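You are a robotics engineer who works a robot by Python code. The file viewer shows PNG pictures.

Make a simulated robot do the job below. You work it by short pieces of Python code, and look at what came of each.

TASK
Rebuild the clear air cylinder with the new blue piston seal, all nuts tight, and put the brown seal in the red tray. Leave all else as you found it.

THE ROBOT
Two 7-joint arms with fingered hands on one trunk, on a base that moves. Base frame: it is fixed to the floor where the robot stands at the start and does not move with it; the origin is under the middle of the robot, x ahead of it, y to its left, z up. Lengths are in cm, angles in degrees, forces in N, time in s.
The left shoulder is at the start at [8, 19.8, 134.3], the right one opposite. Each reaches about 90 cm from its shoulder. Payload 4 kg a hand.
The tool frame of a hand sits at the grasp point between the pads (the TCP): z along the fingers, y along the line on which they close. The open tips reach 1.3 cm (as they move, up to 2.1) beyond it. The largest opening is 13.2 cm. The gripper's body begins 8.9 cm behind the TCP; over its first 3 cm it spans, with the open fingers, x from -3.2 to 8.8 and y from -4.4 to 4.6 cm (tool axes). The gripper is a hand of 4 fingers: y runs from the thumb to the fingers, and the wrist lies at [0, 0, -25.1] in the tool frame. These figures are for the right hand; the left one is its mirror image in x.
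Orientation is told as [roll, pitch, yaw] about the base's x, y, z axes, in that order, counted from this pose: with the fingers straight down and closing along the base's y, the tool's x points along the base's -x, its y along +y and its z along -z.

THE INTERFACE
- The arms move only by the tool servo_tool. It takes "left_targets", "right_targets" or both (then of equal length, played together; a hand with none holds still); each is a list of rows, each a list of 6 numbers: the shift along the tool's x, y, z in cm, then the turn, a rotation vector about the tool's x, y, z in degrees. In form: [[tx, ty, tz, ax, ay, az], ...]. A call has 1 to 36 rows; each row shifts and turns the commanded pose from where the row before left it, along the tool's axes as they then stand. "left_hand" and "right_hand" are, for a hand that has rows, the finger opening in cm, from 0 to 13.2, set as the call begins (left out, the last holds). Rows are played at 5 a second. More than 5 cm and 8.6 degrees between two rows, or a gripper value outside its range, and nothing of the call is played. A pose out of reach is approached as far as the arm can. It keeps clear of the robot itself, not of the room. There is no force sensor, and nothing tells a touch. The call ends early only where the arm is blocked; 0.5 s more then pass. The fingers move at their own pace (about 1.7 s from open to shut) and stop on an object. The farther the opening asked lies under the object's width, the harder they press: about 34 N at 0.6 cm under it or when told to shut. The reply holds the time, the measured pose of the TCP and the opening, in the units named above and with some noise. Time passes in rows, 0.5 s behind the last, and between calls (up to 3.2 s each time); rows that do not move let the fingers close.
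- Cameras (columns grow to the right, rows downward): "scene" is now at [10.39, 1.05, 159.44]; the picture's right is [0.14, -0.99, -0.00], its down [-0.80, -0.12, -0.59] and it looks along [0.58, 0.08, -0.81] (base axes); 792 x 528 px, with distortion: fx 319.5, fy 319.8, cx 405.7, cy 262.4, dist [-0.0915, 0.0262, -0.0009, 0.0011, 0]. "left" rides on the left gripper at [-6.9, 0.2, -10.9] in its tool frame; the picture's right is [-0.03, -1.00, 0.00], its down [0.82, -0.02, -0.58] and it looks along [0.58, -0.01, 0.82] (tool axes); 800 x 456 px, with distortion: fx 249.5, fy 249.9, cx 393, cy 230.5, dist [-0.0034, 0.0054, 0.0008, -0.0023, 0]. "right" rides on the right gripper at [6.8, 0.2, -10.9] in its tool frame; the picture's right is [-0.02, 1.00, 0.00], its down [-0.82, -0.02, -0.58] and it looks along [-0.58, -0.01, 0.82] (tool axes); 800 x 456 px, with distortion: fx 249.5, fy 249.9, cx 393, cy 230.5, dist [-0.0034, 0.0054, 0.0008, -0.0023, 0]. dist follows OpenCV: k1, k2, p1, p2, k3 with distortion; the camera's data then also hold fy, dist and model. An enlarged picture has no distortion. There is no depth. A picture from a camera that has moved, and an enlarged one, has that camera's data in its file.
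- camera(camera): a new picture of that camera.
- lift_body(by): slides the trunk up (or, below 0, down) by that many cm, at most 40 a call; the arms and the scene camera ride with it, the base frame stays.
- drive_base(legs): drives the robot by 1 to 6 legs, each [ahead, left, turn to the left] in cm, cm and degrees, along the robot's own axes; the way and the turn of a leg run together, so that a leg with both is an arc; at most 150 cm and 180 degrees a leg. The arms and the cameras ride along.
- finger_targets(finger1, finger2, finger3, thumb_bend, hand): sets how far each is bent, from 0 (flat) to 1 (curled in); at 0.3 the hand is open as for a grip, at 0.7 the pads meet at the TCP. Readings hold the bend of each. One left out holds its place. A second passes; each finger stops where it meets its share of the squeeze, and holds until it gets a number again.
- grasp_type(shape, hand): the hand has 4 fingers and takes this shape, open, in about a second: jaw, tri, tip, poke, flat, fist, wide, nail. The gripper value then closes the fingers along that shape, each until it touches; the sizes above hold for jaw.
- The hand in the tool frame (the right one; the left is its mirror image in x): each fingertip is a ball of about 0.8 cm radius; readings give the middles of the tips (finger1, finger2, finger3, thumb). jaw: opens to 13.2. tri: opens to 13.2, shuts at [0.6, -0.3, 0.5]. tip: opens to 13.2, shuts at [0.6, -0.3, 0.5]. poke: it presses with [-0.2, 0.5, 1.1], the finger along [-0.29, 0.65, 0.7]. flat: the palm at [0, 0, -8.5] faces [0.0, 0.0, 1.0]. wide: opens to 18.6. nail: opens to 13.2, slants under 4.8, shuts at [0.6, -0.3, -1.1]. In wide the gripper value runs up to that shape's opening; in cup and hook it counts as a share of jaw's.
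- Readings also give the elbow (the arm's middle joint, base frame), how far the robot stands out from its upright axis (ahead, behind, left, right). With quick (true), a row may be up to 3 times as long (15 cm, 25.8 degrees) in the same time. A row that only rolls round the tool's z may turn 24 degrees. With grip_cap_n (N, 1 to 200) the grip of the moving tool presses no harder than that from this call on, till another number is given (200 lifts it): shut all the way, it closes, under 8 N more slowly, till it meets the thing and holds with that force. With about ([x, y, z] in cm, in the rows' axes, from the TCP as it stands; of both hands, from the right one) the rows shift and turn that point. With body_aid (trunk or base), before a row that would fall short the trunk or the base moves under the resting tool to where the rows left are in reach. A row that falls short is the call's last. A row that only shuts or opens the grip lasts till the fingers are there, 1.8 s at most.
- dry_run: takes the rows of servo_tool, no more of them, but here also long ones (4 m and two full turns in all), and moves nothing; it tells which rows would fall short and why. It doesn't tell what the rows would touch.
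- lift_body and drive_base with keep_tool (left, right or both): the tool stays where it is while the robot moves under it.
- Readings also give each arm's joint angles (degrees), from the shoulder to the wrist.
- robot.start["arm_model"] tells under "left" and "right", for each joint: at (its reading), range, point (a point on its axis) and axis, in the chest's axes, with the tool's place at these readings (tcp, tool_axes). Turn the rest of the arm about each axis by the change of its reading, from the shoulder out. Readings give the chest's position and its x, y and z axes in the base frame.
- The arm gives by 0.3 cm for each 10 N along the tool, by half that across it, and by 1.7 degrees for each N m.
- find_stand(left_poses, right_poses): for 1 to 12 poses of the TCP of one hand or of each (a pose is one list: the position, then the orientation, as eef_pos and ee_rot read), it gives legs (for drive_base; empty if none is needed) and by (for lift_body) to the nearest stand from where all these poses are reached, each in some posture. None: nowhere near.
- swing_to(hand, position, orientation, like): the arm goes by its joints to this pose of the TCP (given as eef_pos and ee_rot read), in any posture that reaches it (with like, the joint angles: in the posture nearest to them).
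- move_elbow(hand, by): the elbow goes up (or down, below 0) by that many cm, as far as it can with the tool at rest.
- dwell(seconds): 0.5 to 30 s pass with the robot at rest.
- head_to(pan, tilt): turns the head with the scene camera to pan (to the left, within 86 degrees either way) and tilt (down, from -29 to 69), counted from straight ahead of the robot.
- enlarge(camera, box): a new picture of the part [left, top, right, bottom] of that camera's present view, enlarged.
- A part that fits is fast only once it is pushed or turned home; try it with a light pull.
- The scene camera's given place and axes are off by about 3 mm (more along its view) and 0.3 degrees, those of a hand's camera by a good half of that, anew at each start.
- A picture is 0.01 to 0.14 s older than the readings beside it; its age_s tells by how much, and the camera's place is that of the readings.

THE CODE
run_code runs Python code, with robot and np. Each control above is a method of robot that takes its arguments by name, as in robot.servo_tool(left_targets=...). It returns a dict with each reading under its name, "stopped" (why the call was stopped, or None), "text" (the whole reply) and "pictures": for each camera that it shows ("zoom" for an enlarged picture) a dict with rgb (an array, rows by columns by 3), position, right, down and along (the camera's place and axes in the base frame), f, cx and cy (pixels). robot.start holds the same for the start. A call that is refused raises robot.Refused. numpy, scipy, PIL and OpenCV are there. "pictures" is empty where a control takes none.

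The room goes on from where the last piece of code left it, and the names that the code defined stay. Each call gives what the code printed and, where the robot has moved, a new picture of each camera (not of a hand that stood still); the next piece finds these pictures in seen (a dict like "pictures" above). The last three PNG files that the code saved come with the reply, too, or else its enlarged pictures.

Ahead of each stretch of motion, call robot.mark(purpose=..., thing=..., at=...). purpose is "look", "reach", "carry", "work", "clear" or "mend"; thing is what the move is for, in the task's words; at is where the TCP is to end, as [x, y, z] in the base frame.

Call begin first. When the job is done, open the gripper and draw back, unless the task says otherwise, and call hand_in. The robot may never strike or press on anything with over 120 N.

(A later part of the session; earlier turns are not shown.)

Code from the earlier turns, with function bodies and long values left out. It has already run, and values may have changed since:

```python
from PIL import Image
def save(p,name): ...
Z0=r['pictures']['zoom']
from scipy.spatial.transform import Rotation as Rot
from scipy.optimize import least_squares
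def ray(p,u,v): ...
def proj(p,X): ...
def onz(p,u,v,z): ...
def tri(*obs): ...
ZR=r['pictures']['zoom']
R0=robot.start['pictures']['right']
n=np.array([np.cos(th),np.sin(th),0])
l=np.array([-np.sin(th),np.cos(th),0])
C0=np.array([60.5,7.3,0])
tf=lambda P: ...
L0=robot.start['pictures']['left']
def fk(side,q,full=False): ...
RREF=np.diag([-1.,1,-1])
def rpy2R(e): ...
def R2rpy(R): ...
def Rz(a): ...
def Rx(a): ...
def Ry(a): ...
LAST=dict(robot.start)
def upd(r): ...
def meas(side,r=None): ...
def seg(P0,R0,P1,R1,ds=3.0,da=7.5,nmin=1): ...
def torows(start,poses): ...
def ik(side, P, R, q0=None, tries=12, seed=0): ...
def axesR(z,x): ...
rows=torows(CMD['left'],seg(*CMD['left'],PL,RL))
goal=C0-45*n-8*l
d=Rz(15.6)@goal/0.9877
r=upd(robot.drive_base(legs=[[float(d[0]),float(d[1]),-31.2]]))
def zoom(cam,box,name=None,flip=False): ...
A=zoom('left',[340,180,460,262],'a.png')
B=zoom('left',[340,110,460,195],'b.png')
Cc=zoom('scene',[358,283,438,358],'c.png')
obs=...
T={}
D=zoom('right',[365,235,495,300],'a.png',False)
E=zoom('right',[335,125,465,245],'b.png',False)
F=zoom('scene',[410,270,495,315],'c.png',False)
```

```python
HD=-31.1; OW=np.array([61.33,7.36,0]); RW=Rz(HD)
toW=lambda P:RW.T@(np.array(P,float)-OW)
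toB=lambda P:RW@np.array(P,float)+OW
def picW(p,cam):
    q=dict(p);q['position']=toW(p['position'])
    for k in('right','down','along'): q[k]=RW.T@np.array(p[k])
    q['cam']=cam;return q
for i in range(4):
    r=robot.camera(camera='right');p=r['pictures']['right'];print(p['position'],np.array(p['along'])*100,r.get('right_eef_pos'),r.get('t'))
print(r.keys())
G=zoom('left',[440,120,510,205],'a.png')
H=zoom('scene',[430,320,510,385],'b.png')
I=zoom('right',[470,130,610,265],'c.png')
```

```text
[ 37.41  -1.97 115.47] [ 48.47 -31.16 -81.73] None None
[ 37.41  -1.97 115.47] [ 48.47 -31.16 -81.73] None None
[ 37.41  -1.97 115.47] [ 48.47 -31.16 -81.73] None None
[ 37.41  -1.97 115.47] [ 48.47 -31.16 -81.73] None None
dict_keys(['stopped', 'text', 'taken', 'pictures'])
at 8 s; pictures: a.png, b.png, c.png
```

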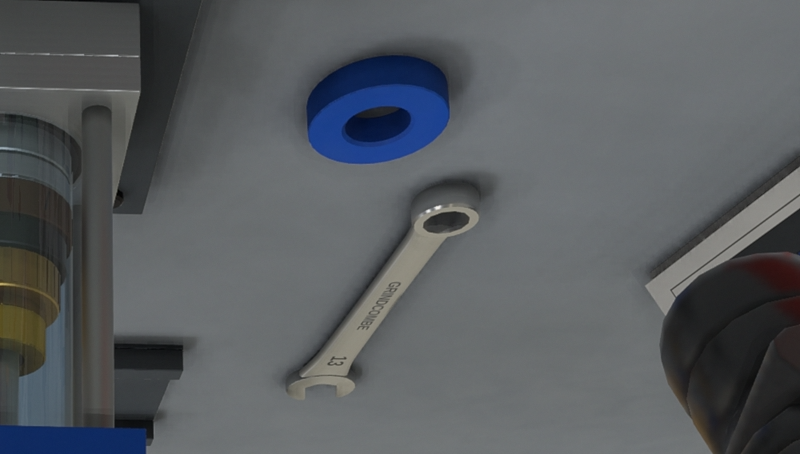

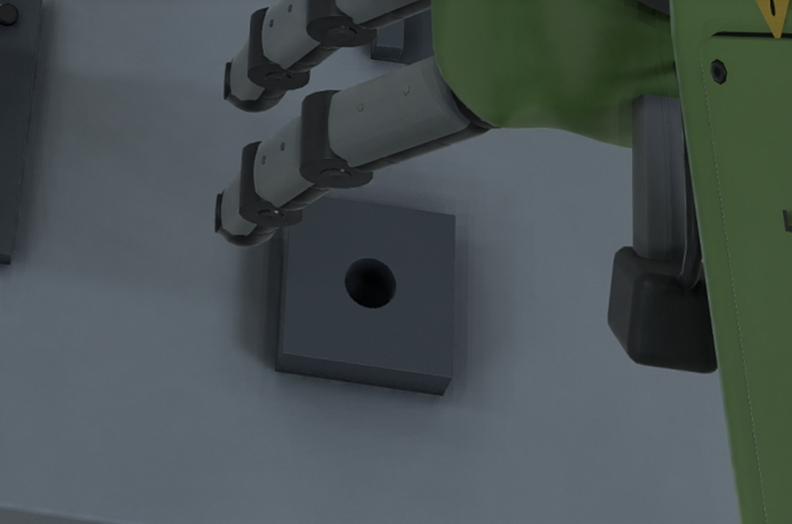

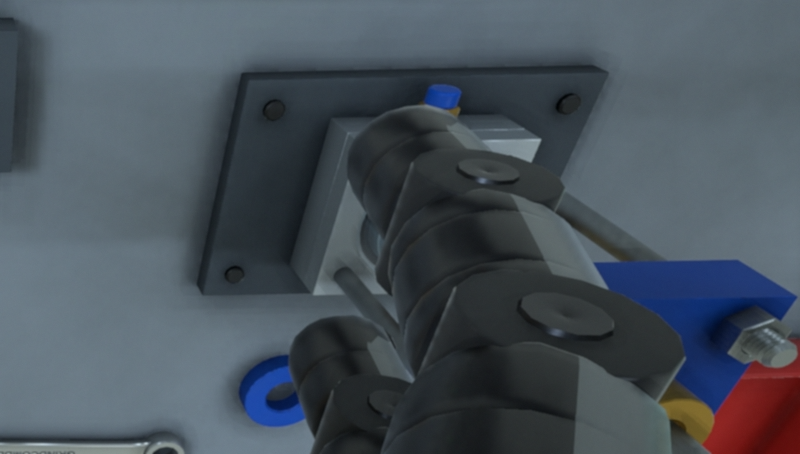

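```python
PICS={}
def reg(name,p,cam,grp):
    q=picW(p,cam);q['grp']=grp;PICS[name]=q;return q
for nm,p,c,g in [('A',A,'left','l1'),('B',B,'left','l1'),('G',G,'left','l1'),('Cc',Cc,'scene','s1'),('F',F,'scene','s1'),('H',H,'scene','s1'),('D',D,'right','r1'),('E',E,'right','r1'),('I',I,'right','r1'),('Z0',Z0,'scene','s0'),('ZR',ZR,'right','r0')]: reg(nm,p,c,g)
OBS=dict(FL=[('A',290,259),('Cc',310,211),('I',783,354),('Z0',272,120)],BL=[('A',503,265),('Cc',336,90),('Z0',350,48)],FR=[('A',297,308),('Cc',452,230),('Z0',369,183)],BR=[('A',482,312),('Cc',471,106),('Z0',447,107)],rod=[('A',391,404),('Cc',390,116),('Z0',360,62)],
 capFL=[('A',247,190),('Cc',281,252),('I',797,297),('Z0',238,147)],capBL=[('A',553,196),('Cc',314,82)],capFLb=[('A',250,105),('Cc',281,275),('I',738,260)],bush=[('A',393,304),('Cc',392,155)],
 baseFL=[('B',270,136),('Cc',297,374),('I',540,139),('Z0',249,304)],plateFR=[('B',240,259),('Cc',559,482),('I',246,80),('Z0',412,491)],plateBR=[('B',542,266),('Cc',587,247),('I',203,294),('Z0',550,340),('ZR',377,271)],
 boltFR=[('B',270,245),('Cc',532,447),('I',274,111),('Z0',406,456),('ZR',542,153)],boltFL=[('I',569,103),('Cc',237,405)],boltBR=[('I',234,275),('Cc',555,268),('Z0',513,340),('ZR',414,268)],
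 seal=[('G',378,124),('Z0',536,194),('ZR',377,381)],ring=[('G',446,221),('F',181,223),('D',646,216),('Z0',680,200),('ZR',239,390)],
 tipfar=[('F',672,266),('D',104,243),('G',339,397)],tipnear=[('F',684,306),('D',87,205),('G',302,399)],throat=[('F',625,287),('D',151,214)],
 w13=[('F',548,279),('D',236,212),('G',337,361)],
 hole=[('H',370,283),('E',415,138)],blkBR=[('H',456,215),('E',338,215)],blkFR=[('H',452,378),('E',331,56)],blkFL=[('H',281,352),('E',502,53)],blkFRb=[('H',444,395),('E',334,42)])
CAL={c:np.zeros(6) for c in('scene','left','right')}
def corr(p,d=None,g=None):
    d=CAL[p['cam']] if d is None else d
    M=np.stack([p['right'],p['down'],p['along']],1);q=dict(p)
    pos=p['position']+M@d[:3];M=M@Rot.from_rotvec(np.radians(d[3:])).as_matrix()
    if g is not None: pos=pos+g[:3];M=Rot.from_rotvec(np.radians(g[3:])).as_matrix()@M
    q['position']=pos;q['right'],q['down'],q['along']=M.T;return q
def BA(extra=None,verbose=True):
    global PT,GRP
    names=list(OBS);grps=sorted({PICS[o[0]]['grp'] for k in names for o in OBS[k]});cams=list(CAL)
    X0=np.concatenate([tri(*[(PICS[a],u,v) for a,u,v in OBS[k]])[0] for k in names])
    x0=np.r_[np.zeros(18+6*len(grps)),X0];sig=dict(scene=[.3,.3,.5,.3,.3,.3],left=[.17,.17,.25,.17,.17,.17],right=[.17,.17,.25,.17,.17,.17])
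    by={}
    for i,k in enumerate(names):
        for a,u,v in OBS[k]: by.setdefault(a,[]).append((i,u,v))
    def f(x):
        cal={c:x[6*i:6*i+6] for i,c in enumerate(cams)};gg={g:x[18+6*i:24+6*i] for i,g in enumerate(grps)};X=x[18+6*len(grps):].reshape(-1,3)
        res=[]
        for a,o in by.items():
            o=np.array(o);p=PICS[a];res.append(((np.atleast_2d(proj(corr(p,cal[p['cam']],gg[p['grp']]),X[o[:,0].astype(int)]))-o[:,1:])/1.5).ravel())
        for c in cams: res.append(cal[c]/sig[c])
        for g in grps: res.append(gg[g]/np.array([.05,.05,.05,.06,.06,.06]))
        if extra: res.append(extra(cal))
        return np.concatenate(res)
    s=least_squares(f,x0,loss='soft_l1')
    x=s.x
    for i,c in enumerate(cams): CAL[c]=x[6*i:6*i+6]
    GRP={g:x[18+6*i:24+6*i] for i,g in enumerate(grps)}
    PT=dict(zip(names,x[18+6*len(grps):].reshape(-1,3)))
    if verbose:
        print(CAL,'rms',np.sqrt(np.mean(s.fun**2)))
        for k in names: print(k,PT[k],[np.round(np.linalg.norm(proj(corr(PICS[a],None,GRP[PICS[a]['grp']]),PT[k])-[u,v]),1).item() for a,u,v in OBS[k]])
BA()
```

```text
{'scene': array([ 0.14, -0.14, -0.48,  0.09,  0.11, -0.01]), 'left': array([-0.06, -0.02,  0.13, -0.03, -0.03,  0.01]), 'right': array([-0.03, -0.14, -0.12, -0.03,  0.  ,  0.09])} rms 0.4730583906196998
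FL [-2.33  2.21 97.82] [0.2, 0.5, 0.6, 0.9]
BL [ 2.44  2.15 97.84] [0.3, 0.1, 0.6]
FR [-2.32 -2.63 97.8 ] [0.2, 0.4, 0.8]
BR [ 2.46 -2.63 97.81] [0.5, 1.0, 0.2]
rod [  0.09  -0.18 100.67] [1.6, 1.2, 1.7]
capFL [-3.3   3.11 96.53] [0.9, 1.3, 1.5, 2.9]
capBL [ 3.43  3.17 96.52] [0.5, 0.9]
capFLb [-3.27  3.19 94.56] [0.4, 1.0, 0.7]
bush [ 0.05 -0.24 98.21] [0.9, 1.7]
baseFL [-3.26  3.11 85.52] [0.5, 3.6, 0.5, 1.2]
plateFR [-4.88 -7.24 82.85] [0.2, 0.7, 1.3, 1.5]
plateBR [ 5.04 -7.2  82.85] [0.9, 0.9, 1.1, 0.8, 2.7]
boltFR [-3.74 -6.02 83.05] [2.8, 0.1, 1.2, 0.0, 1.0]
boltFL [-3.71  5.58 83.04] [0.0, 0.0]
boltBR [ 3.87 -6.05 83.06] [0.6, 0.5, 0.2, 0.2]
seal [11.23 -2.   82.82] [0.2, 0.8, 0.9]
ring [15.22 -7.38 82.75] [0.4, 0.9, 2.0, 1.2, 1.2]
tipfar [ 16.26 -23.27  82.34] [2.5, 1.0, 0.9]
tipnear [ 14.75 -23.67  82.32] [0.4, 0.5, 0.3]
throat [ 15.2  -21.8   82.29] [0.1, 0.1]
w13 [ 15.06 -19.31  82.42] [0.1, 0.1, 0.1]
hole [ -4.47 -19.22  83.72] [0.1, 0.1]
blkBR [ -1.8  -22.    83.99] [0.4, 0.4]
blkFR [ -7.31 -21.96  83.83] [0.4, 0.4]
blkFL [ -7.25 -16.38  83.78] [0.4, 0.4]
blkFRb [ -7.46 -21.91  82.6 ] [0.6, 0.6]
at 8 s; pictures: none, as the robot has not moved
```

```python
def measW(side,r=None):
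    P,R=meas(side,r);return toW(P),RW.T@R
CMD={s:measW(s) for s in('left','right')}
def ypr(R): return R2rpy(R)
def down(yaw): return Rz(yaw)@RREF
def mark(purpose,thing,atW): robot.mark(purpose=purpose,thing=thing,at=[round(float(x),1) for x in toB(atW)])
def stat(side='right',tips=False):
    P,R=measW(side);c,Rc=CMD[side]
    print(side,'t',LAST['t'],'pos',P,'rpy',ypr(R),'err',P-c,np.degrees(Rot.from_matrix(R@Rc.T).as_rotvec()),'open',LAST[side+'_opening'],'j',np.round(LAST[side+'_joint angles']),'trunk',LAST['chest position'][2],'stop',LAST['stopped'])
    if tips: print('  tips',LAST[side+'_fingertips'],LAST[side+'_bend'])
def sync(side,g=1.0):
    P,R=measW(side);c,Rc=CMD[side]
    CMD[side]=(c+g*(P-c),Rot.from_rotvec(g*Rot.from_matrix(R@Rc.T).as_rotvec()).as_matrix()@Rc)
class Halt(Exception): pass
def play(side,poses,hand=None,free=True,ok_stop=False,**kw):
    r=None
    if free:
        pass
    for i in range(0,len(poses),36):
        ch=poses[i:i+36];a={side+'_targets':torows(CMD[side],ch)}
        if hand is not None and i==0: a[side+'_hand']=float(hand)
        r=upd(robot.servo_tool(**a,**kw));CMD[side]=(ch[-1][0].copy(),ch[-1][1].copy())
        if r['stopped']:
            print('STOPPED',r['stopped']);stat(side);sync(side)
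            if not ok_stop: raise Halt(r['stopped'])
            return r
    if free: sync(side,0.3)
    return r
def dry(side,poses):
    for i in range(0,len(poses),36):
        st=CMD[side];ch=poses[i:i+36]
        if i>0: ch=[poses[i-1]]+ch[:-1] if len(ch)==36 else [poses[i-1]]+ch
        print(robot.dry_run(**{side+'_targets':torows(st,ch)})['text'].split('\n')[0])
def path(side,way,v=3.5,w=8.0,blend=2.0,start=None):
    # smooth path through way poses: corners rounded, eased at both ends
    W=[start or CMD[side]]+[(np.array(p,float),R) for p,R in way]
    D=[];
    for (P0,R0),(P1,R1) in zip(W[:-1],W[1:]):
        rv=Rot.from_matrix(R0.T@R1).as_rotvec()
        D.append((max(np.linalg.norm(P1-P0)/v,np.degrees(np.linalg.norm(rv))/w,1e-6),rv))
    Tt=np.r_[0,np.cumsum([d[0] for d in D])]
    def at(t):
        t=min(max(t,0),Tt[-1]);i=min(np.searchsorted(Tt,t,side='right')-1,len(D)-1);s=(t-Tt[i])/D[i][0]
        return W[i][0]+(W[i+1][0]-W[i][0])*s,W[i][1]@Rot.from_rotvec(D[i][1]*s).as_matrix()
    N=int(np.ceil(Tt[-1]+blend-1e-9));N=max(N,1);k=(Tt[-1]+blend)/N;out=[]
    for j in range(1,N+1):
        ps=[at(j*k-blend*(m+.5)/8) for m in range(8)]
        out.append((np.mean([p[0] for p in ps],0),Rot.from_matrix([p[1] for p in ps]).mean().as_matrix()))
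    out[-1]=W[-1]
    return out
def go(side,way,hand=None,v=3.5,w=8.0,blend=2.0,**kw): return play(side,path(side,way,v,w,blend),hand,**kw)
def grip(side,hand,n=1,**kw): return play(side,[CMD[side]]*n,hand,free=False,**kw)
def shape(side,s):
    return upd(robot.grasp_type(shape=s,hand=side))
def tipsW(side):
    P,R=measW(side);return P+np.array(LAST[side+'_fingertips'])@R.T
way=[((15.4,-15.4,88),down(90))]
pp=path('right',way);dry('right',pp+seg(*pp[-1],np.array([15.4,-15.4,82.]),down(90)))
mark('reach','wrench',(15.4,-15.4,82.5))
shape('right','nail');stat('right',True)
play('right',pp,hand=2.4);stat('right',True)
```

```text
every row is in reach
right t 8.6 pos [ -8.88 -20.48 104.47] rpy [0. 0. 0.] err [-0.01 -0.09  0.07] [ 0.1 -0.1 -0. ] open 13.18 j [-15. -50.  91.  76. 106. 163.  31.] trunk 139.48 stop None
  tips [[1.79, 7.38, 0.48], [-1.77, 7.33, 0.59], [-1.7, -7.47, 0.49], [1.78, -7.45, 0.5]] [0.3, 0.3, 0.3, 0.3]
right t 12.5 pos [ 15.43 -15.5   88.13] rpy [-0.2  0.  90.1] err [ 0.02 -0.07  0.09] [ 0.   -0.14  0.07] open 2.39 j [-13.  28.  32.  26. 148. 103. -19.] trunk 139.55 stop None
  tips [[1.79, 2.08, -1.09], [-1.84, 1.96, -1.06], [-1.83, -1.95, -1.05], [1.81, -1.99, -0.99]] [0.68, 0.68, 0.68, 0.52]
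at 12 s; pictures: scene, right
```

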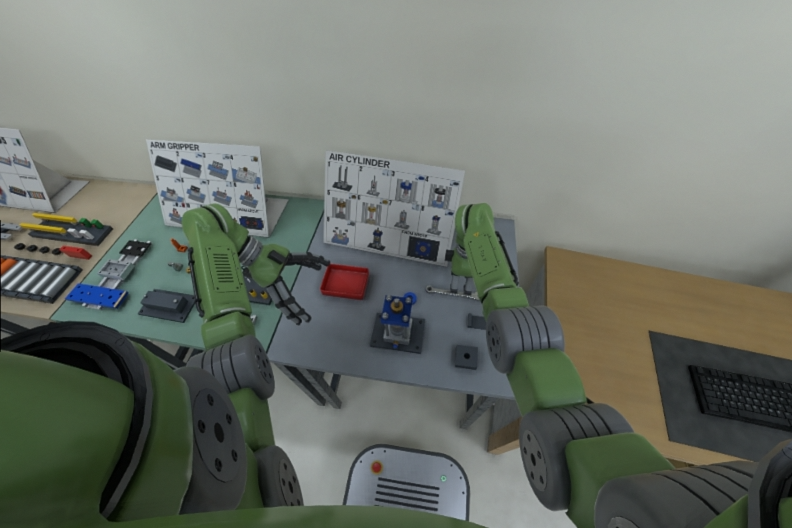

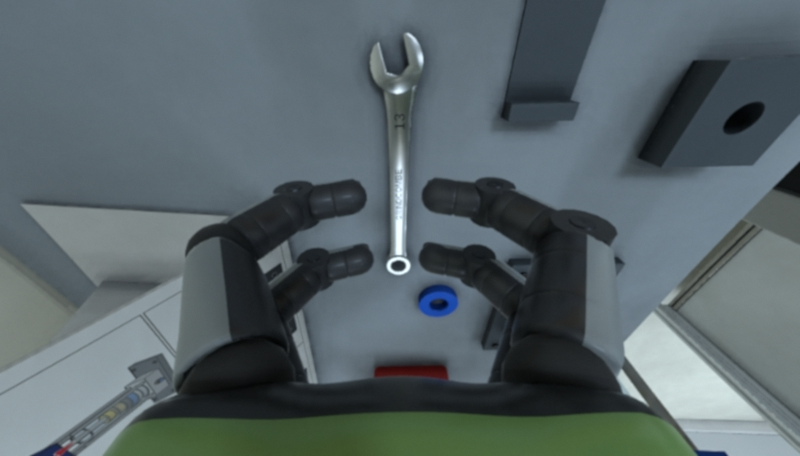

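```python
a=zoom('right',[300,150,500,300],'a.png');reg('r2a',a,'right','r2')
b=zoom('right',[310,20,490,150],'b.png');reg('r2b',b,'right','r2')
c=zoom('left',[430,110,540,215],'c.png',True)
```

```text
at 12 s; pictures: a.png, b.png, c.png
```

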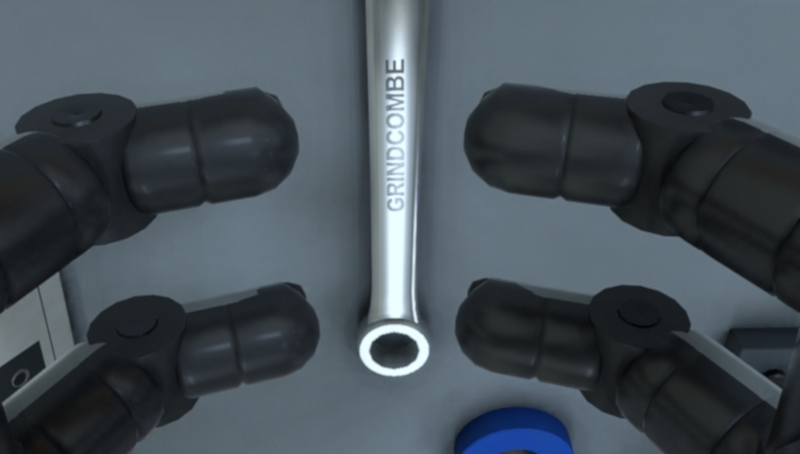

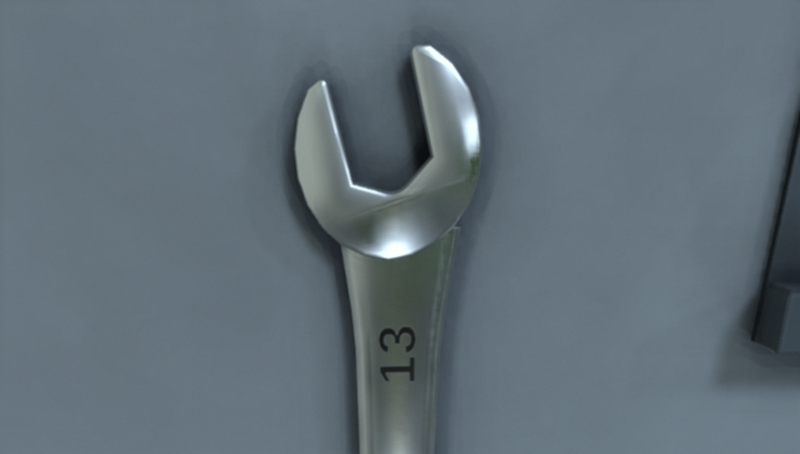

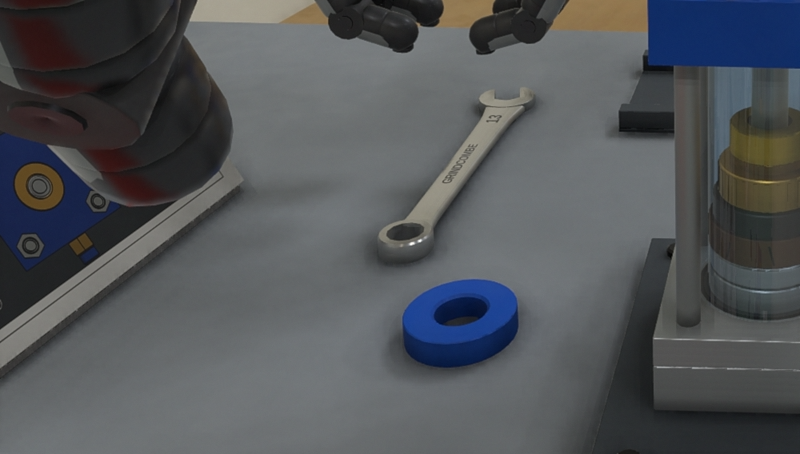

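```python
c=zoom('left',[440,185,505,222],'c.png',True);Ltip=corr(picW(c,'left'))
tw=tipsW('right');print(tw); print([800,454]-proj(Ltip,tw)-1)
OBS['ring'].append(('r2a',394,348));OBS['w13'].append(('r2b',398,353));OBS['tipfar'].append(('r2b',321,81));OBS['tipnear'].append(('r2b',416,47))
s=zoom('scene',[440,300,505,378],'a.png');reg('s2',s,'scene','s2')
s=zoom('right',[480,0,790,180],'b.png');reg('r2c',s,'right','r2')
a=corr(PICS['r2a']);print(proj(a,tw),proj(PICS['r2a'],tw),[a['f']*0.8/np.linalg.norm(t-a['position']) for t in tw])
```

```text
[[ 13.35 -17.29  89.21]
 [ 13.47 -13.66  89.18]
 [ 17.38 -13.66  89.19]
 [ 17.42 -17.3   89.13]]
[[555.91 106.11]
 [486.08 180.42]
 [241.17 174.71]
 [318.62 105.45]]
[[523.65 140.07]
 [498.53 327.95]
 [272.17 331.93]
 [242.97 142.57]] [[523.37 129.97]
 [497.81 321.39]
 [269.27 325.09]
 [239.52 132.19]] [np.float64(53.989232635177686), np.float64(45.56605503988011), np.float64(45.467591041280286), np.float64(53.52093483214995)]
at 12 s; pictures: c.png, a.png, b.png
```

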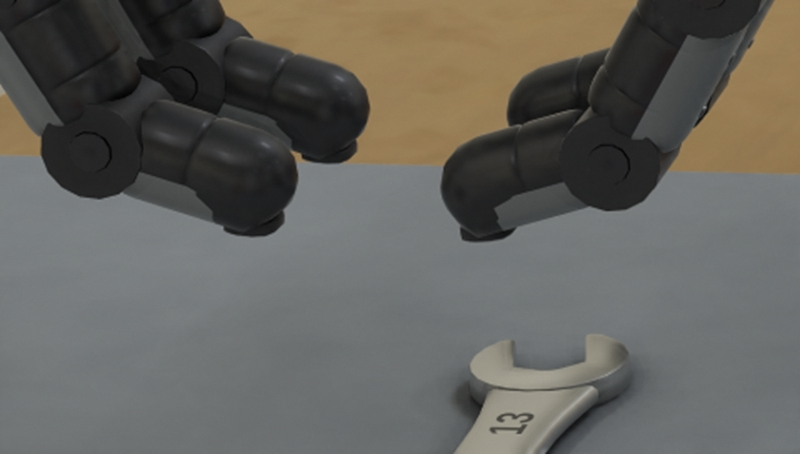

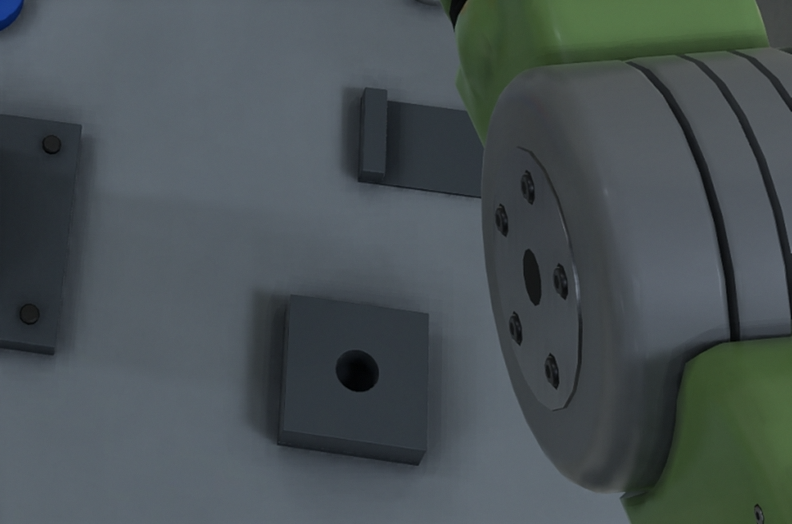

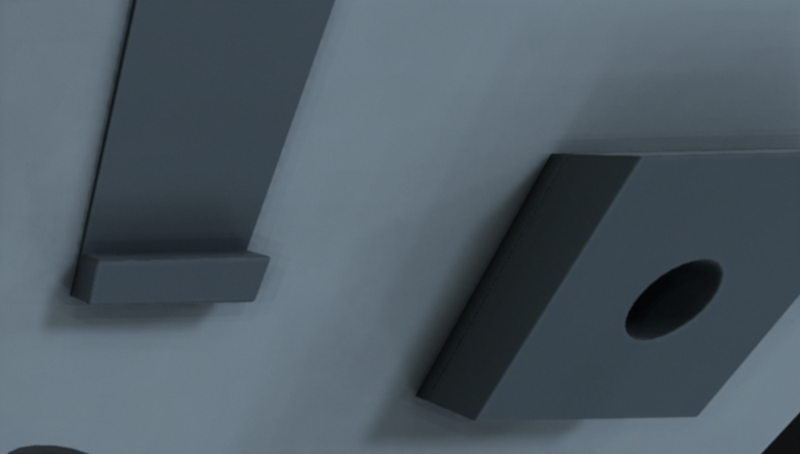

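```python
OBS['hole']+= [('s2',357,371),('r2c',674,299)]
OBS['blkBR']+=[('s2',429,314),('r2c',642,157)]
OBS['blkBL']=[('s2',292,295),('r2c',476,420),('E',493,212)]
OBS['blkFL']+=[('s2',280,430),('r2c',697,415)]
OBS['blkFR']+=[('s2',426,448)]
OBS['blkFRb']+=[('s2',419,464)]
OBS['blkBLb']=[('r2c',416,396),('E',491,210)];del OBS['blkBLb']
OBS['crBL']=[('s2',365,88),('r2c',90,304),('E',414,427)]
OBS['crFL']=[('s2',362,170),('r2c',254,301),('E',413,348)]
OBS['crFL2']=[('s2',385,172),('r2c',270,256),('E',389,349)]
OBS['boltFR'].append(('s2',30,313));OBS['boltBR'].append(('s2',52,144))
BA()
p=corr(PICS['r2c'],None,GRP['r2'])
def vert_z(p,u,v,xy):
    o,d=ray(p,u,v);t=(np.array(xy[:2])-o[:2])@d[:2]/(d[:2]@d[:2]);return (o+t*d)
print('table',vert_z(p,416,396,PT['blkBL']),vert_z(p,552,154,PT['blkBR']),vert_z(p,71,294,PT['crBL']))
pa=corr(PICS['r2a'],None,GRP['r2']);pb=corr(PICS['r2b'],None,GRP['r2'])
for p,uvs in [(pa,[(371,290),(419,290),(367,100),(425,100),(364,5),(430,5)]),(pb,[(359,440),(436,440),(354,330),(443,330),(342,250),(457,245)])]:
    for uv in uvs: print(onz(p,*uv,82.25))
```

```text
{'scene': array([ 0.07, -0.13, -0.75,  0.05,  0.02,  0.  ]), 'left': array([-0.19, -0.08, -0.13, -0.  , -0.07, -0.01]), 'right': array([ 0.03, -0.24, -0.31,  0.02,  0.1 ,  0.08])} rms 0.49785431455770895
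FL [-2.5   2.39 97.8 ] [0.3, 0.5, 0.7, 0.9]
BL [ 2.29  2.33 97.81] [0.3, 0.1, 0.6]
FR [-2.48 -2.47 97.77] [0.1, 0.5, 0.7]
BR [ 2.31 -2.46 97.78] [0.6, 1.0, 0.2]
rod [ -0.07  -0.01 100.65] [1.7, 1.2, 1.8]
capFL [-3.47  3.3  96.5 ] [1.0, 1.3, 1.5, 3.0]
capBL [ 3.28  3.36 96.49] [0.5, 1.0]
capFLb [-3.45  3.38 94.52] [0.3, 0.8, 0.6]
bush [-0.1  -0.07 98.18] [0.9, 1.6]
baseFL [-3.44  3.31 85.46] [0.3, 3.5, 0.7, 1.3]
plateFR [-5.07 -7.08 82.77] [0.2, 0.8, 1.3, 1.4]
plateBR [ 4.88 -7.04 82.78] [0.9, 0.8, 1.1, 0.9, 2.3]
boltFR [-3.92 -5.86 82.97] [2.7, 0.1, 1.2, 0.1, 0.8, 0.5]
boltFL [-3.91  5.78 82.98] [0.1, 0.1]
boltBR [ 3.7  -5.89 82.98] [0.5, 0.6, 0.3, 0.3, 0.5]
seal [11.09 -1.83 82.74] [0.3, 0.9, 0.9]
ring [15.11 -7.22 82.65] [1.3, 1.2, 1.2, 1.4, 1.0, 1.3]
tipfar [ 16.07 -23.12  82.29] [1.7, 1.3, 1.9, 0.3]
tipnear [ 14.6  -23.51  82.25] [1.1, 0.7, 0.4, 0.6]
throat [ 15.06 -21.67  82.2 ] [0.2, 0.2]
w13 [ 14.91 -19.17  82.34] [0.3, 0.2, 0.2, 0.3]
hole [ -4.66 -19.1   83.67] [0.5, 0.2, 0.6, 0.3]
blkBR [ -1.88 -21.88  83.68] [1.3, 0.4, 0.9, 0.9]
blkFR [ -7.47 -21.84  83.73] [0.3, 1.0, 2.2]
blkFL [ -7.43 -16.26  83.64] [1.0, 0.3, 2.4, 1.5]
blkFRb [ -7.62 -21.81  82.43] [0.7, 0.5, 0.3]
blkBL [ -1.86 -16.31  83.67] [1.5, 0.2, 0.9]
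crBL [  8.32 -19.15  82.94] [0.2, 0.5, 1.0]
crFL [  4.39 -19.13  82.9 ] [0.6, 0.3, 0.8]
crFL2 [  4.41 -20.11  82.92] [0.9, 0.3, 1.1]
table [ -1.85 -16.28  81.8 ] [ -1.88 -21.88  81.82] [  8.32 -19.15  81.68]
[15.77 -9.12 82.25]
[14.4  -9.09 82.25]
[ 15.7  -14.97  82.25]
[ 14.3  -14.94  82.25]
[ 15.69 -17.26  82.25]
[ 14.22 -17.23  82.25]
[ 15.67 -17.62  82.25]
[ 14.19 -17.59  82.25]
[ 15.69 -19.56  82.25]
[ 14.1  -19.52  82.25]
[ 15.85 -20.82  82.25]
[ 13.89 -20.85  82.25]
at 12 s; pictures: none, as the robot has not moved
```

```python
def intool(p,side,r=None):
    P,R=measW(side,r);q=dict(p);q['position']=R.T@(p['position']-P)
    for k in('right','down','along'): q[k]=R.T@p[k]
    return q
pt=intool(PICS['r2a'],'right');print(np.round(pt['position'],3).tolist(),np.round(pt['along'],4).tolist(),np.round(pt['right'],4).tolist())
p0=intool(picW(R0,'right'),'right',robot.start);print(np.round(p0['position'],3).tolist(),np.round(p0['along'],4).tolist(),np.round(p0['right'],4).tolist())
from PIL import ImageDraw
def crop(p,box,sc=2,marks=(),circ=(),name=None,gain=1.0,flip=False):
    im=np.clip(p['rgb'].astype(float)*gain,0,255).astype(np.uint8)
    im=Image.fromarray(im).crop(box).resize((int((box[2]-box[0])*sc),int((box[3]-box[1])*sc)),Image.BICUBIC);d=ImageDraw.Draw(im)
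    for u,v in marks:
        x,y=(u+.5-box[0])*sc,(v+.5-box[1])*sc;d.line([x-5,y,x+5,y],fill='red');d.line([x,y-5,x,y+5],fill='red')
    for pts in circ:
        d.line([((u+.5-box[0])*sc,(v+.5-box[1])*sc) for u,v in pts],fill=(0,255,0))
    if flip: im=im.rotate(180)
    if name: im.save(name)
    return im
def ball(p,c,r=0.8):
    d=np.array(c)-p['position'];d/=np.linalg.norm(d);e1=np.cross(d,p['down']);e1/=np.linalg.norm(e1);e2=np.cross(d,e1)
    a=np.linspace(0,2*np.pi,49);return proj(p,c+r*(np.outer(np.cos(a),e1)+np.outer(np.sin(a),e2)))
def circle(p,c,r,nz=(0,0,1),n=48,a0=0):
    nz=np.array(nz,float);e1=np.cross([0,1,0],nz);e1/=np.linalg.norm(e1);e2=np.cross(nz,e1)
    a=np.radians(a0)+np.linspace(0,2*np.pi,n+1);return proj(p,np.array(c)+r*(np.outer(np.cos(a),e1)+np.outer(np.sin(a),e2)))
tn=np.array([[1.8,1.995,-1.05],[-1.8,1.995,-1.05],[-1.8,-1.995,-1.05],[1.8,-1.995,-1.05]])
q=corr(pt);crop(q,(170,60,600,400),2,circ=[ball(q,t) for t in tn],name='a.png',gain=1.8)
print(proj(q,tn))
```

```text
[6.737, 0.126, -10.811] [-0.578, -0.0145, 0.8159] [-0.0258, 0.9997, -0.0005]
[6.91, 0.13, -11.01] [-0.5763, -0.013, 0.8172] [-0.024, 0.9997, -0.001]
[[509.79 148.17]
 [494.31 331.53]
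 [266.27 336.38]
 [239.15 154.75]]
at 12 s; pictures: a.png
```

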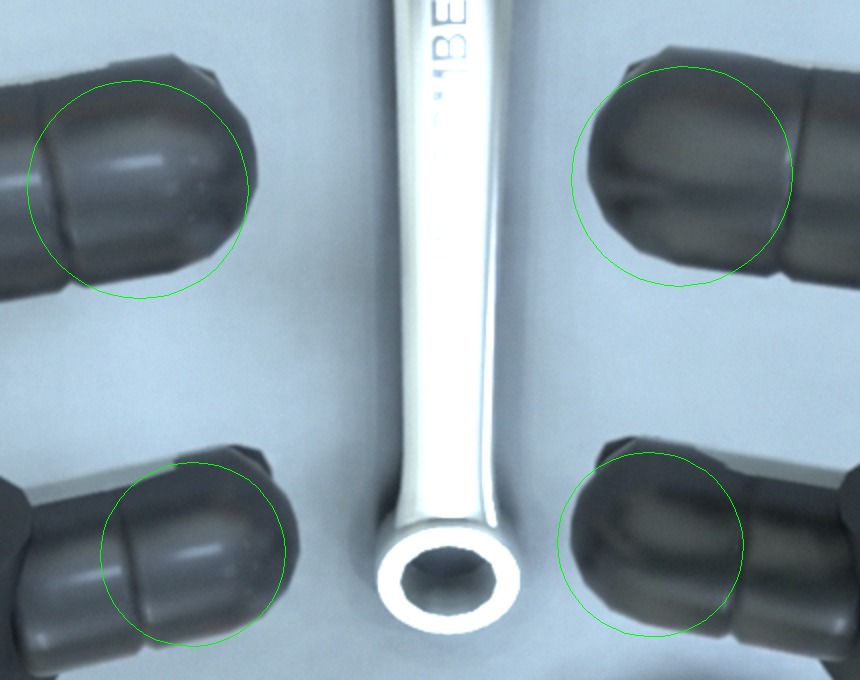

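```python
MS={'left':[],'right':[]}
def camM(p): return np.stack([p['right'],p['down'],p['along']],1)
def addms(side,p,r=None):
    q=intool(p,side,r);MS[side].append((q['position'],camM(q)))
addms('right',PICS['r2a']);addms('right',picW(R0,'right'),robot.start);addms('left',picW(L0,'left'),robot.start);addms('left',PICS['A'])
def mount(side):
    nom=np.array([6.8,0.2,-10.9]) if side=='right' else np.array([-6.9,0.2,-10.9])
    P=np.mean([m[0] for m in MS[side]],0);P=np.clip(P,nom-.05,nom+.05)
    return P,Rot.from_matrix([m[1] for m in MS[side]]).mean().as_matrix()
def tcp_of(p):
    mp,mR=mount(p['cam']);R=Rot.from_matrix(camM(p)).as_matrix()@mR.T
    return p['position']-R@mp,R
def tooled(p):
    mp,mR=mount(p['cam']);q=dict(p);q['position']=mp;q['right'],q['down'],q['along']=mR.T;return q
print(mount('right'),mount('left')[0]); print(tcp_of(PICS['r2a'])[0],ypr(tcp_of(PICS['r2a'])[1]),CMD['right'][0])
TIPOBS=[('r2a',tn[0],(517.5,137.5)),('r2a',tn[1],(500.5,326)),('r2a',tn[2],(273,331)),('r2a',tn[3],(244,143))]
def extra(cal):
    return np.concatenate([(proj(corr(tooled(PICS[a]),cal[PICS[a]['cam']]),t)-uv)/2.5 for a,t,uv in TIPOBS])
BA(extra);print(extra(CAL)*2.5)
```

```text
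(array([  6.82,   0.15, -10.91]), array([[-0.02, -0.82, -0.58],
       [ 1.  , -0.02, -0.01],
       [-0.  , -0.58,  0.82]])) [ -6.87   0.15 -10.95]
[ 15.47 -15.4   88.04] [-0.22 -0.06 90.05] [ 15.41 -15.43  88.04]
{'scene': array([ 0.18, -0.21, -0.5 ,  0.04, -0.04, -0.04]), 'left': array([-0.09, -0.08, -0.07,  0.02, -0.02, -0.03]), 'right': array([-0.13, -0.09, -0.14,  0.05,  0.25,  0.04])} rms 0.5514688762275781
FL [-2.36  2.38 97.78] [0.2, 0.4, 0.5, 0.8]
BL [ 2.42  2.33 97.79] [0.4, 0.2, 0.6]
FR [-2.34 -2.47 97.75] [0.1, 0.5, 0.8]
BR [ 2.45 -2.45 97.76] [0.5, 1.0, 0.2]
rod [  0.07  -0.01 100.63] [1.6, 1.2, 1.8]
capFL [-3.33  3.29 96.48] [0.9, 1.4, 1.6, 2.9]
capBL [ 3.4   3.36 96.47] [0.6, 1.1]
capFLb [-3.31  3.37 94.51] [0.4, 0.8, 0.7]
bush [ 0.03 -0.07 98.16] [0.9, 1.7]
baseFL [-3.3   3.31 85.46] [0.3, 3.5, 0.8, 1.4]
plateFR [-4.91 -7.06 82.78] [0.3, 0.8, 1.5, 1.5]
plateBR [ 5.01 -7.01 82.78] [0.9, 0.8, 1.1, 1.0, 2.2]
boltFR [-3.77 -5.85 82.98] [2.9, 0.2, 1.1, 0.1, 0.9, 0.5]
boltFL [-3.78  5.77 83.02] [0.1, 0.1]
boltBR [ 3.84 -5.86 82.98] [0.4, 0.7, 0.3, 0.4, 0.5]
seal [11.21 -1.8  82.75] [0.3, 0.8, 0.8]
ring [15.22 -7.18 82.65] [1.3, 1.3, 0.8, 1.3, 1.0, 1.0]
tipfar [ 16.2  -23.04  82.29] [1.8, 1.1, 1.8, 0.3]
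tipnear [ 14.73 -23.43  82.25] [1.3, 0.7, 0.4, 0.7]
throat [ 15.2  -21.59  82.2 ] [0.0, 0.0]
w13 [ 15.04 -19.1   82.34] [0.3, 0.2, 0.2, 0.3]
hole [ -4.5  -19.06  83.68] [0.6, 0.4, 0.6, 0.3]
blkBR [ -1.71 -21.83  83.7 ] [1.2, 0.6, 0.9, 1.0]
blkFR [ -7.26 -21.82  83.62] [0.2, 1.0, 2.2]
blkFL [ -7.27 -16.24  83.67] [1.1, 0.2, 2.6, 1.4]
blkFRb [ -7.41 -21.78  82.35] [0.7, 0.4, 0.3]
blkBL [ -1.71 -16.28  83.68] [1.5, 0.2, 0.7]
crBL [  8.46 -19.09  82.95] [0.2, 0.4, 0.9]
crFL [  4.54 -19.08  82.91] [0.6, 0.3, 0.9]
crFL2 [  4.56 -20.05  82.92] [0.9, 0.4, 1.2]
[-0.68  1.96 -0.89 -1.21 -2.12 -1.52  1.31  2.65]
at 12 s; pictures: none, as the robot has not moved
```

```python
NOW={}
def snap(side):
    p=picW(robot.camera(camera=side)['pictures'][side],side);NOW[side]=p;return p
_upd=upd
def clean(side):
    return tcp_of(NOW[side])
def after(side):
    p=snap(side);addms(side,p)
def stat(side='right',tips=False):
    P,R=clean(side);c,Rc=CMD[side]
    print(side,'t',LAST['t'],'pos',P,'rpy',ypr(R),'err',P-c,np.degrees(Rot.from_matrix(R@Rc.T).as_rotvec()),'open',LAST[side+'_opening'],'j',np.round(LAST[side+'_joint angles']),'trunk',LAST['chest position'][2],'stop',LAST['stopped'])
    if tips: print('  tips',LAST[side+'_fingertips'],LAST[side+'_bend'])
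def sync(side,g=1.0):
    P,R=clean(side);c,Rc=CMD[side]
    CMD[side]=(c+g*(P-c),Rot.from_rotvec(g*Rot.from_matrix(R@Rc.T).as_rotvec()).as_matrix()@Rc)
def play(side,poses,hand=None,free=True,ok_stop=False,**kw):
    r=None
    for i in range(0,len(poses),36):
        ch=poses[i:i+36];a={side+'_targets':torows(CMD[side],ch)}
        if hand is not None and i==0: a[side+'_hand']=float(hand)
        r=upd(robot.servo_tool(**a,**kw));CMD[side]=(ch[-1][0].copy(),ch[-1][1].copy())
        if r['stopped']:
            after(side);print('STOPPED',r['stopped']);stat(side);sync(side)
            if not ok_stop: raise Halt(r['stopped'])
            return r
    if side in r['pictures']:
        NOW[side]=picW(r['pictures'][side],side);addms(side,NOW[side])
    else: after(side)
    if free: sync(side,0.5)
    return r
def shape(side,s):
    r=upd(robot.grasp_type(shape=s,hand=side));after(side);return r
def Z(cam,box,name=None,flip=False): return corr(picW(zoom(cam,box,name,flip),cam))
def look(cam,X,half,name=None,flip=False):
    # enlarged picture round the table-frame point X, half = half width in cm
    p=corr(picW(robot.camera(camera=cam)['pictures'][cam],cam));u,v=proj(p,X);h=p['f']*half/((np.array(X)-p['position'])@p['along'])
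    H,Wd=p['rgb'].shape[:2];hv=h*H/Wd
    box=[max(0,u-h),max(0,v-hv),min(Wd,u+h+1),min(H,v+hv+1)]
    return Z(cam,box,name,flip)
snap('right');snap('left');sync('right');sync('left')
WG=np.array([15.07,-17.3,81.62]);WR=down(89.1)
r=go('right',[(WG+[0,0,1.5],WR),(WG+[0,0,0.5],WR)],v=2.5,blend=1.5);stat();print(r['pictures'].keys())
go('right',[(WG,WR)],v=0.3,blend=0,free=False);stat('right',True)
look('left',WG+[0,0,.5],4,'a.png',True);look('right',WG+[0,0,.5],4,'b.png');
```

```text
right t 13.8 pos [ 14.99 -17.44  82.06] rpy [ 0.14  0.12 89.03] err [-0.04 -0.07 -0.03] [-0.06  0.07 -0.04] open 2.39 j [-11.  34.  19.  23. 153.  91. -14.] trunk 139.55 stop None
dict_keys([])
right t 15.2 pos [ 15.05 -17.31  81.66] rpy [ 0.07  0.12 89.09] err [-0.02 -0.01  0.04] [-0.12  0.08 -0.01] open 2.44 j [-12.  35.  17.  23. 154.  89. -14.] trunk 139.55 stop None
  tips [[1.79, 2.08, -1.09], [-1.84, 1.96, -1.06], [-1.83, -1.95, -1.05], [1.82, -1.99, -1.1]] [0.68, 0.68, 0.68, 0.52]
at 15 s; pictures: scene, right, a.png, b.png
```

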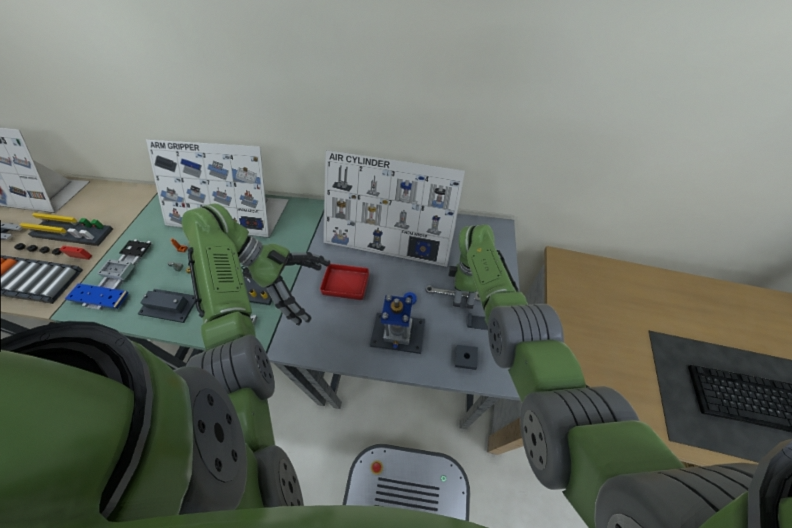

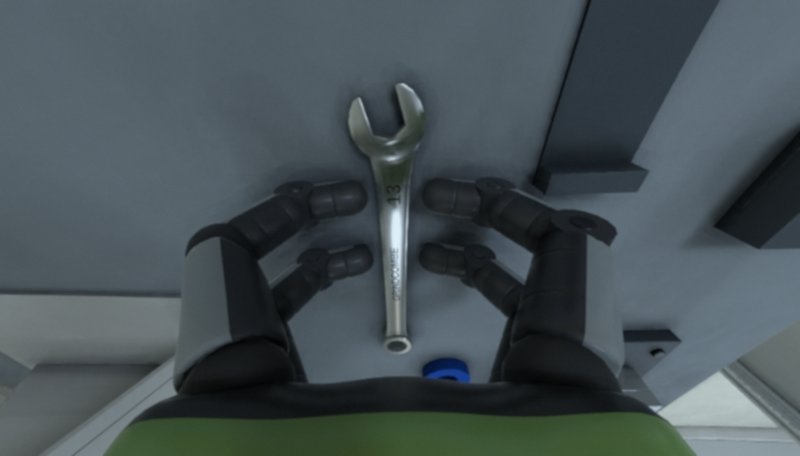

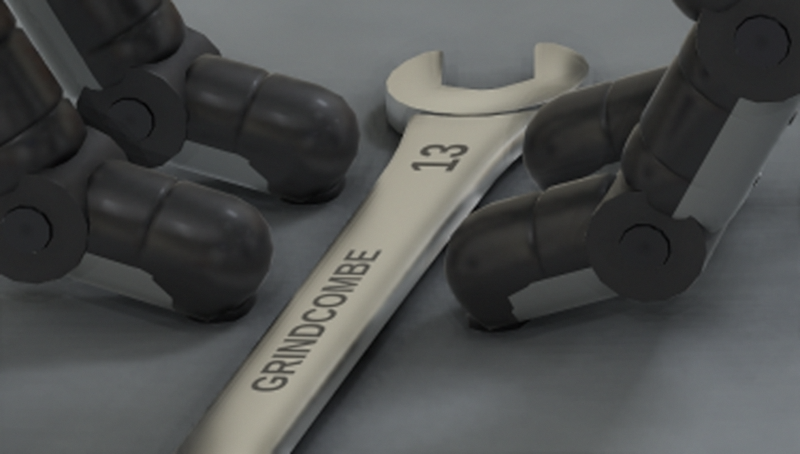

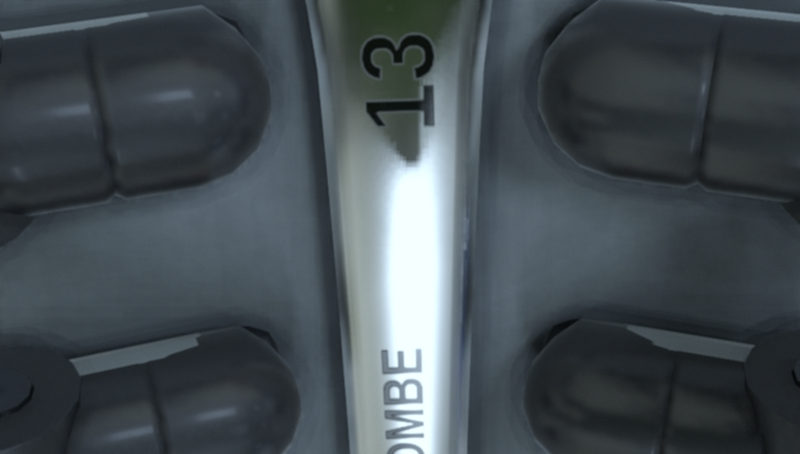

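```python
play('right',[(WG+[0,0,-0.07],WR)],free=False)
grip('right',0,grip_cap_n=5);stat('right',True)
look('left',WG+[0,0,.5],4,'a.png',True)
grip('right',0,n=3,grip_cap_n=200);stat('right',True)
look('left',WG+[0,0,.5],4,'b.png',True)
mark('carry','wrench',(10,-14,101))
go('right',[(WG+[0,0,2.4],WR)],v=0.8,blend=0);stat('right',True)
look('left',WG+[0,3,2.5],8,'c.png',True);
```

```text
right t 16.4 pos [ 14.96 -17.47  81.6 ] rpy [ 0.04  0.26 89.08] err [-0.11 -0.17  0.05] [-0.26  0.04 -0.02] open 1.39 j [-12.  35.  18.  23. 154.  89. -14.] trunk 139.55 stop None
  tips [[1.78, 1.39, -1.09], [-1.84, 1.41, -1.13], [-1.8, -1.39, -1.07], [1.81, -1.39, -1.09]] [0.72, 0.72, 0.72, 0.57]
right t 17.2 pos [ 14.93 -17.46  81.63] rpy [ 0.04  0.25 89.02] err [-0.14 -0.16  0.08] [-0.25  0.04 -0.09] open 1.09 j [-12.  35.  18.  23. 154.  89. -14.] trunk 139.55 stop None
  tips [[1.81, 1.24, -1.06], [-1.79, 1.2, -1.14], [-1.81, -1.24, -1.12], [1.81, -1.39, -1.09]] [0.72, 0.73, 0.72, 0.57]
right t 18.4 pos [ 14.98 -17.43  84.11] rpy [ 0.09  0.17 89.07] err [-0.04 -0.06  0.05] [-0.09  0.05 -0.02] open 1.03 j [-12.  30.  25.  26. 151.  96. -17.] trunk 139.55 stop None
  tips [[1.85, 1.18, -1.04], [-1.79, 1.2, -1.14], [-1.75, -1.2, -1.05], [1.81, -1.39, -1.09]] [0.73, 0.73, 0.73, 0.57]
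at 18 s; pictures: scene, right, a.png, b.png, c.png
```

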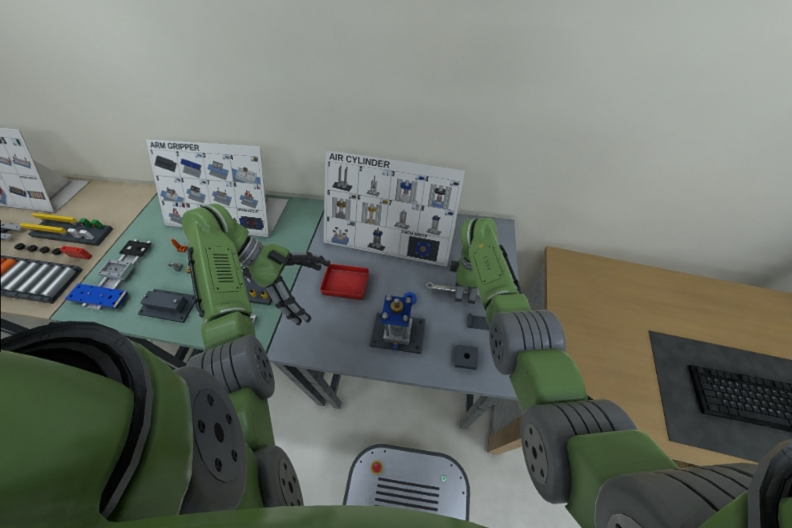

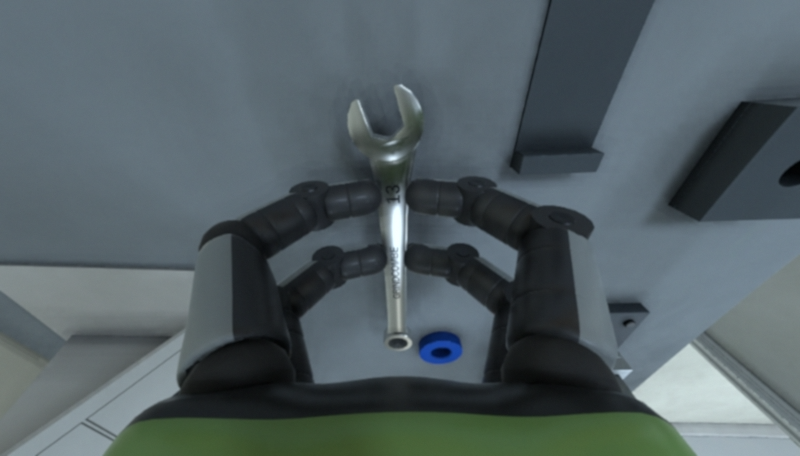

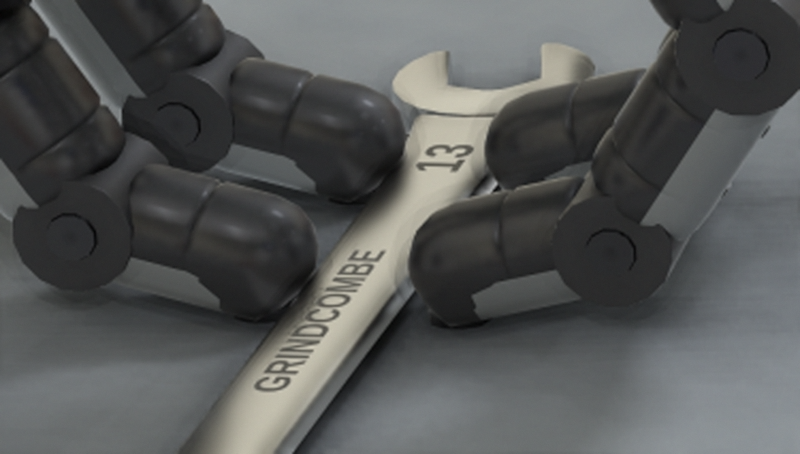

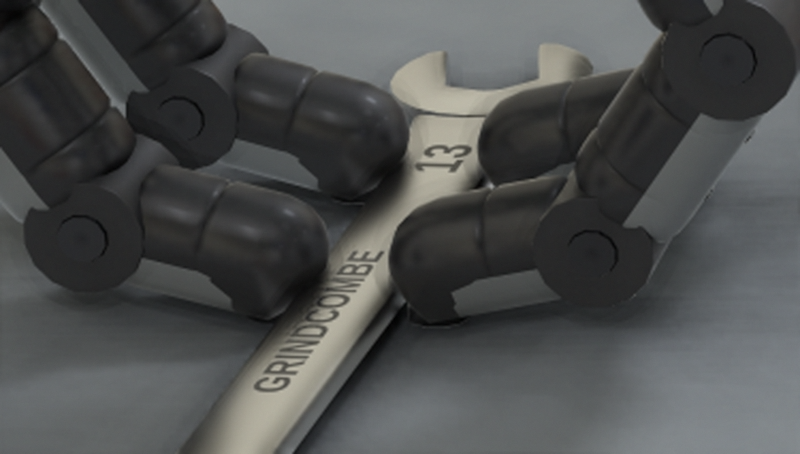

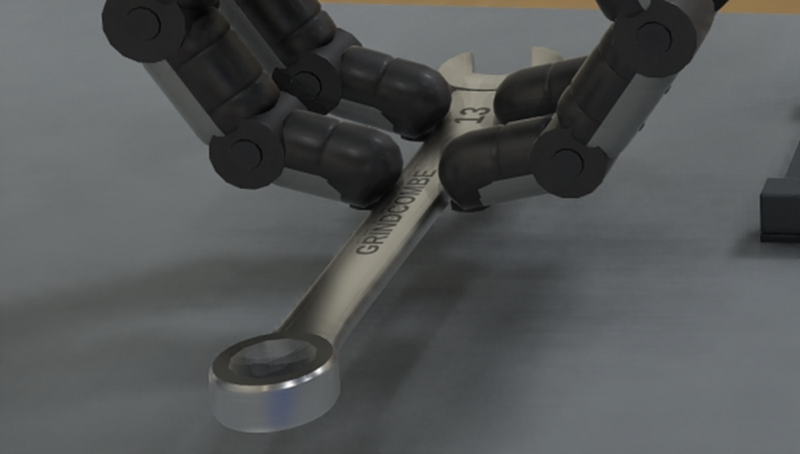

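```python
Pr=np.array([15.15,-7.3,85.0])
a=look('right',Pr,2.2,'a.png');b=look('left',Pr,2.2,'b.png');c=look('scene',Pr,2.2,'c.png')
print(a['f'],b['f'],c['f'],proj(a,Pr),proj(b,Pr),proj(c,Pr))
```

```text
3152.4 3907.2 4574.1 [401.94 227.42] [398.62 225.51] [399.1 267. ]
at 18 s; pictures: a.png, b.png, c.png
```

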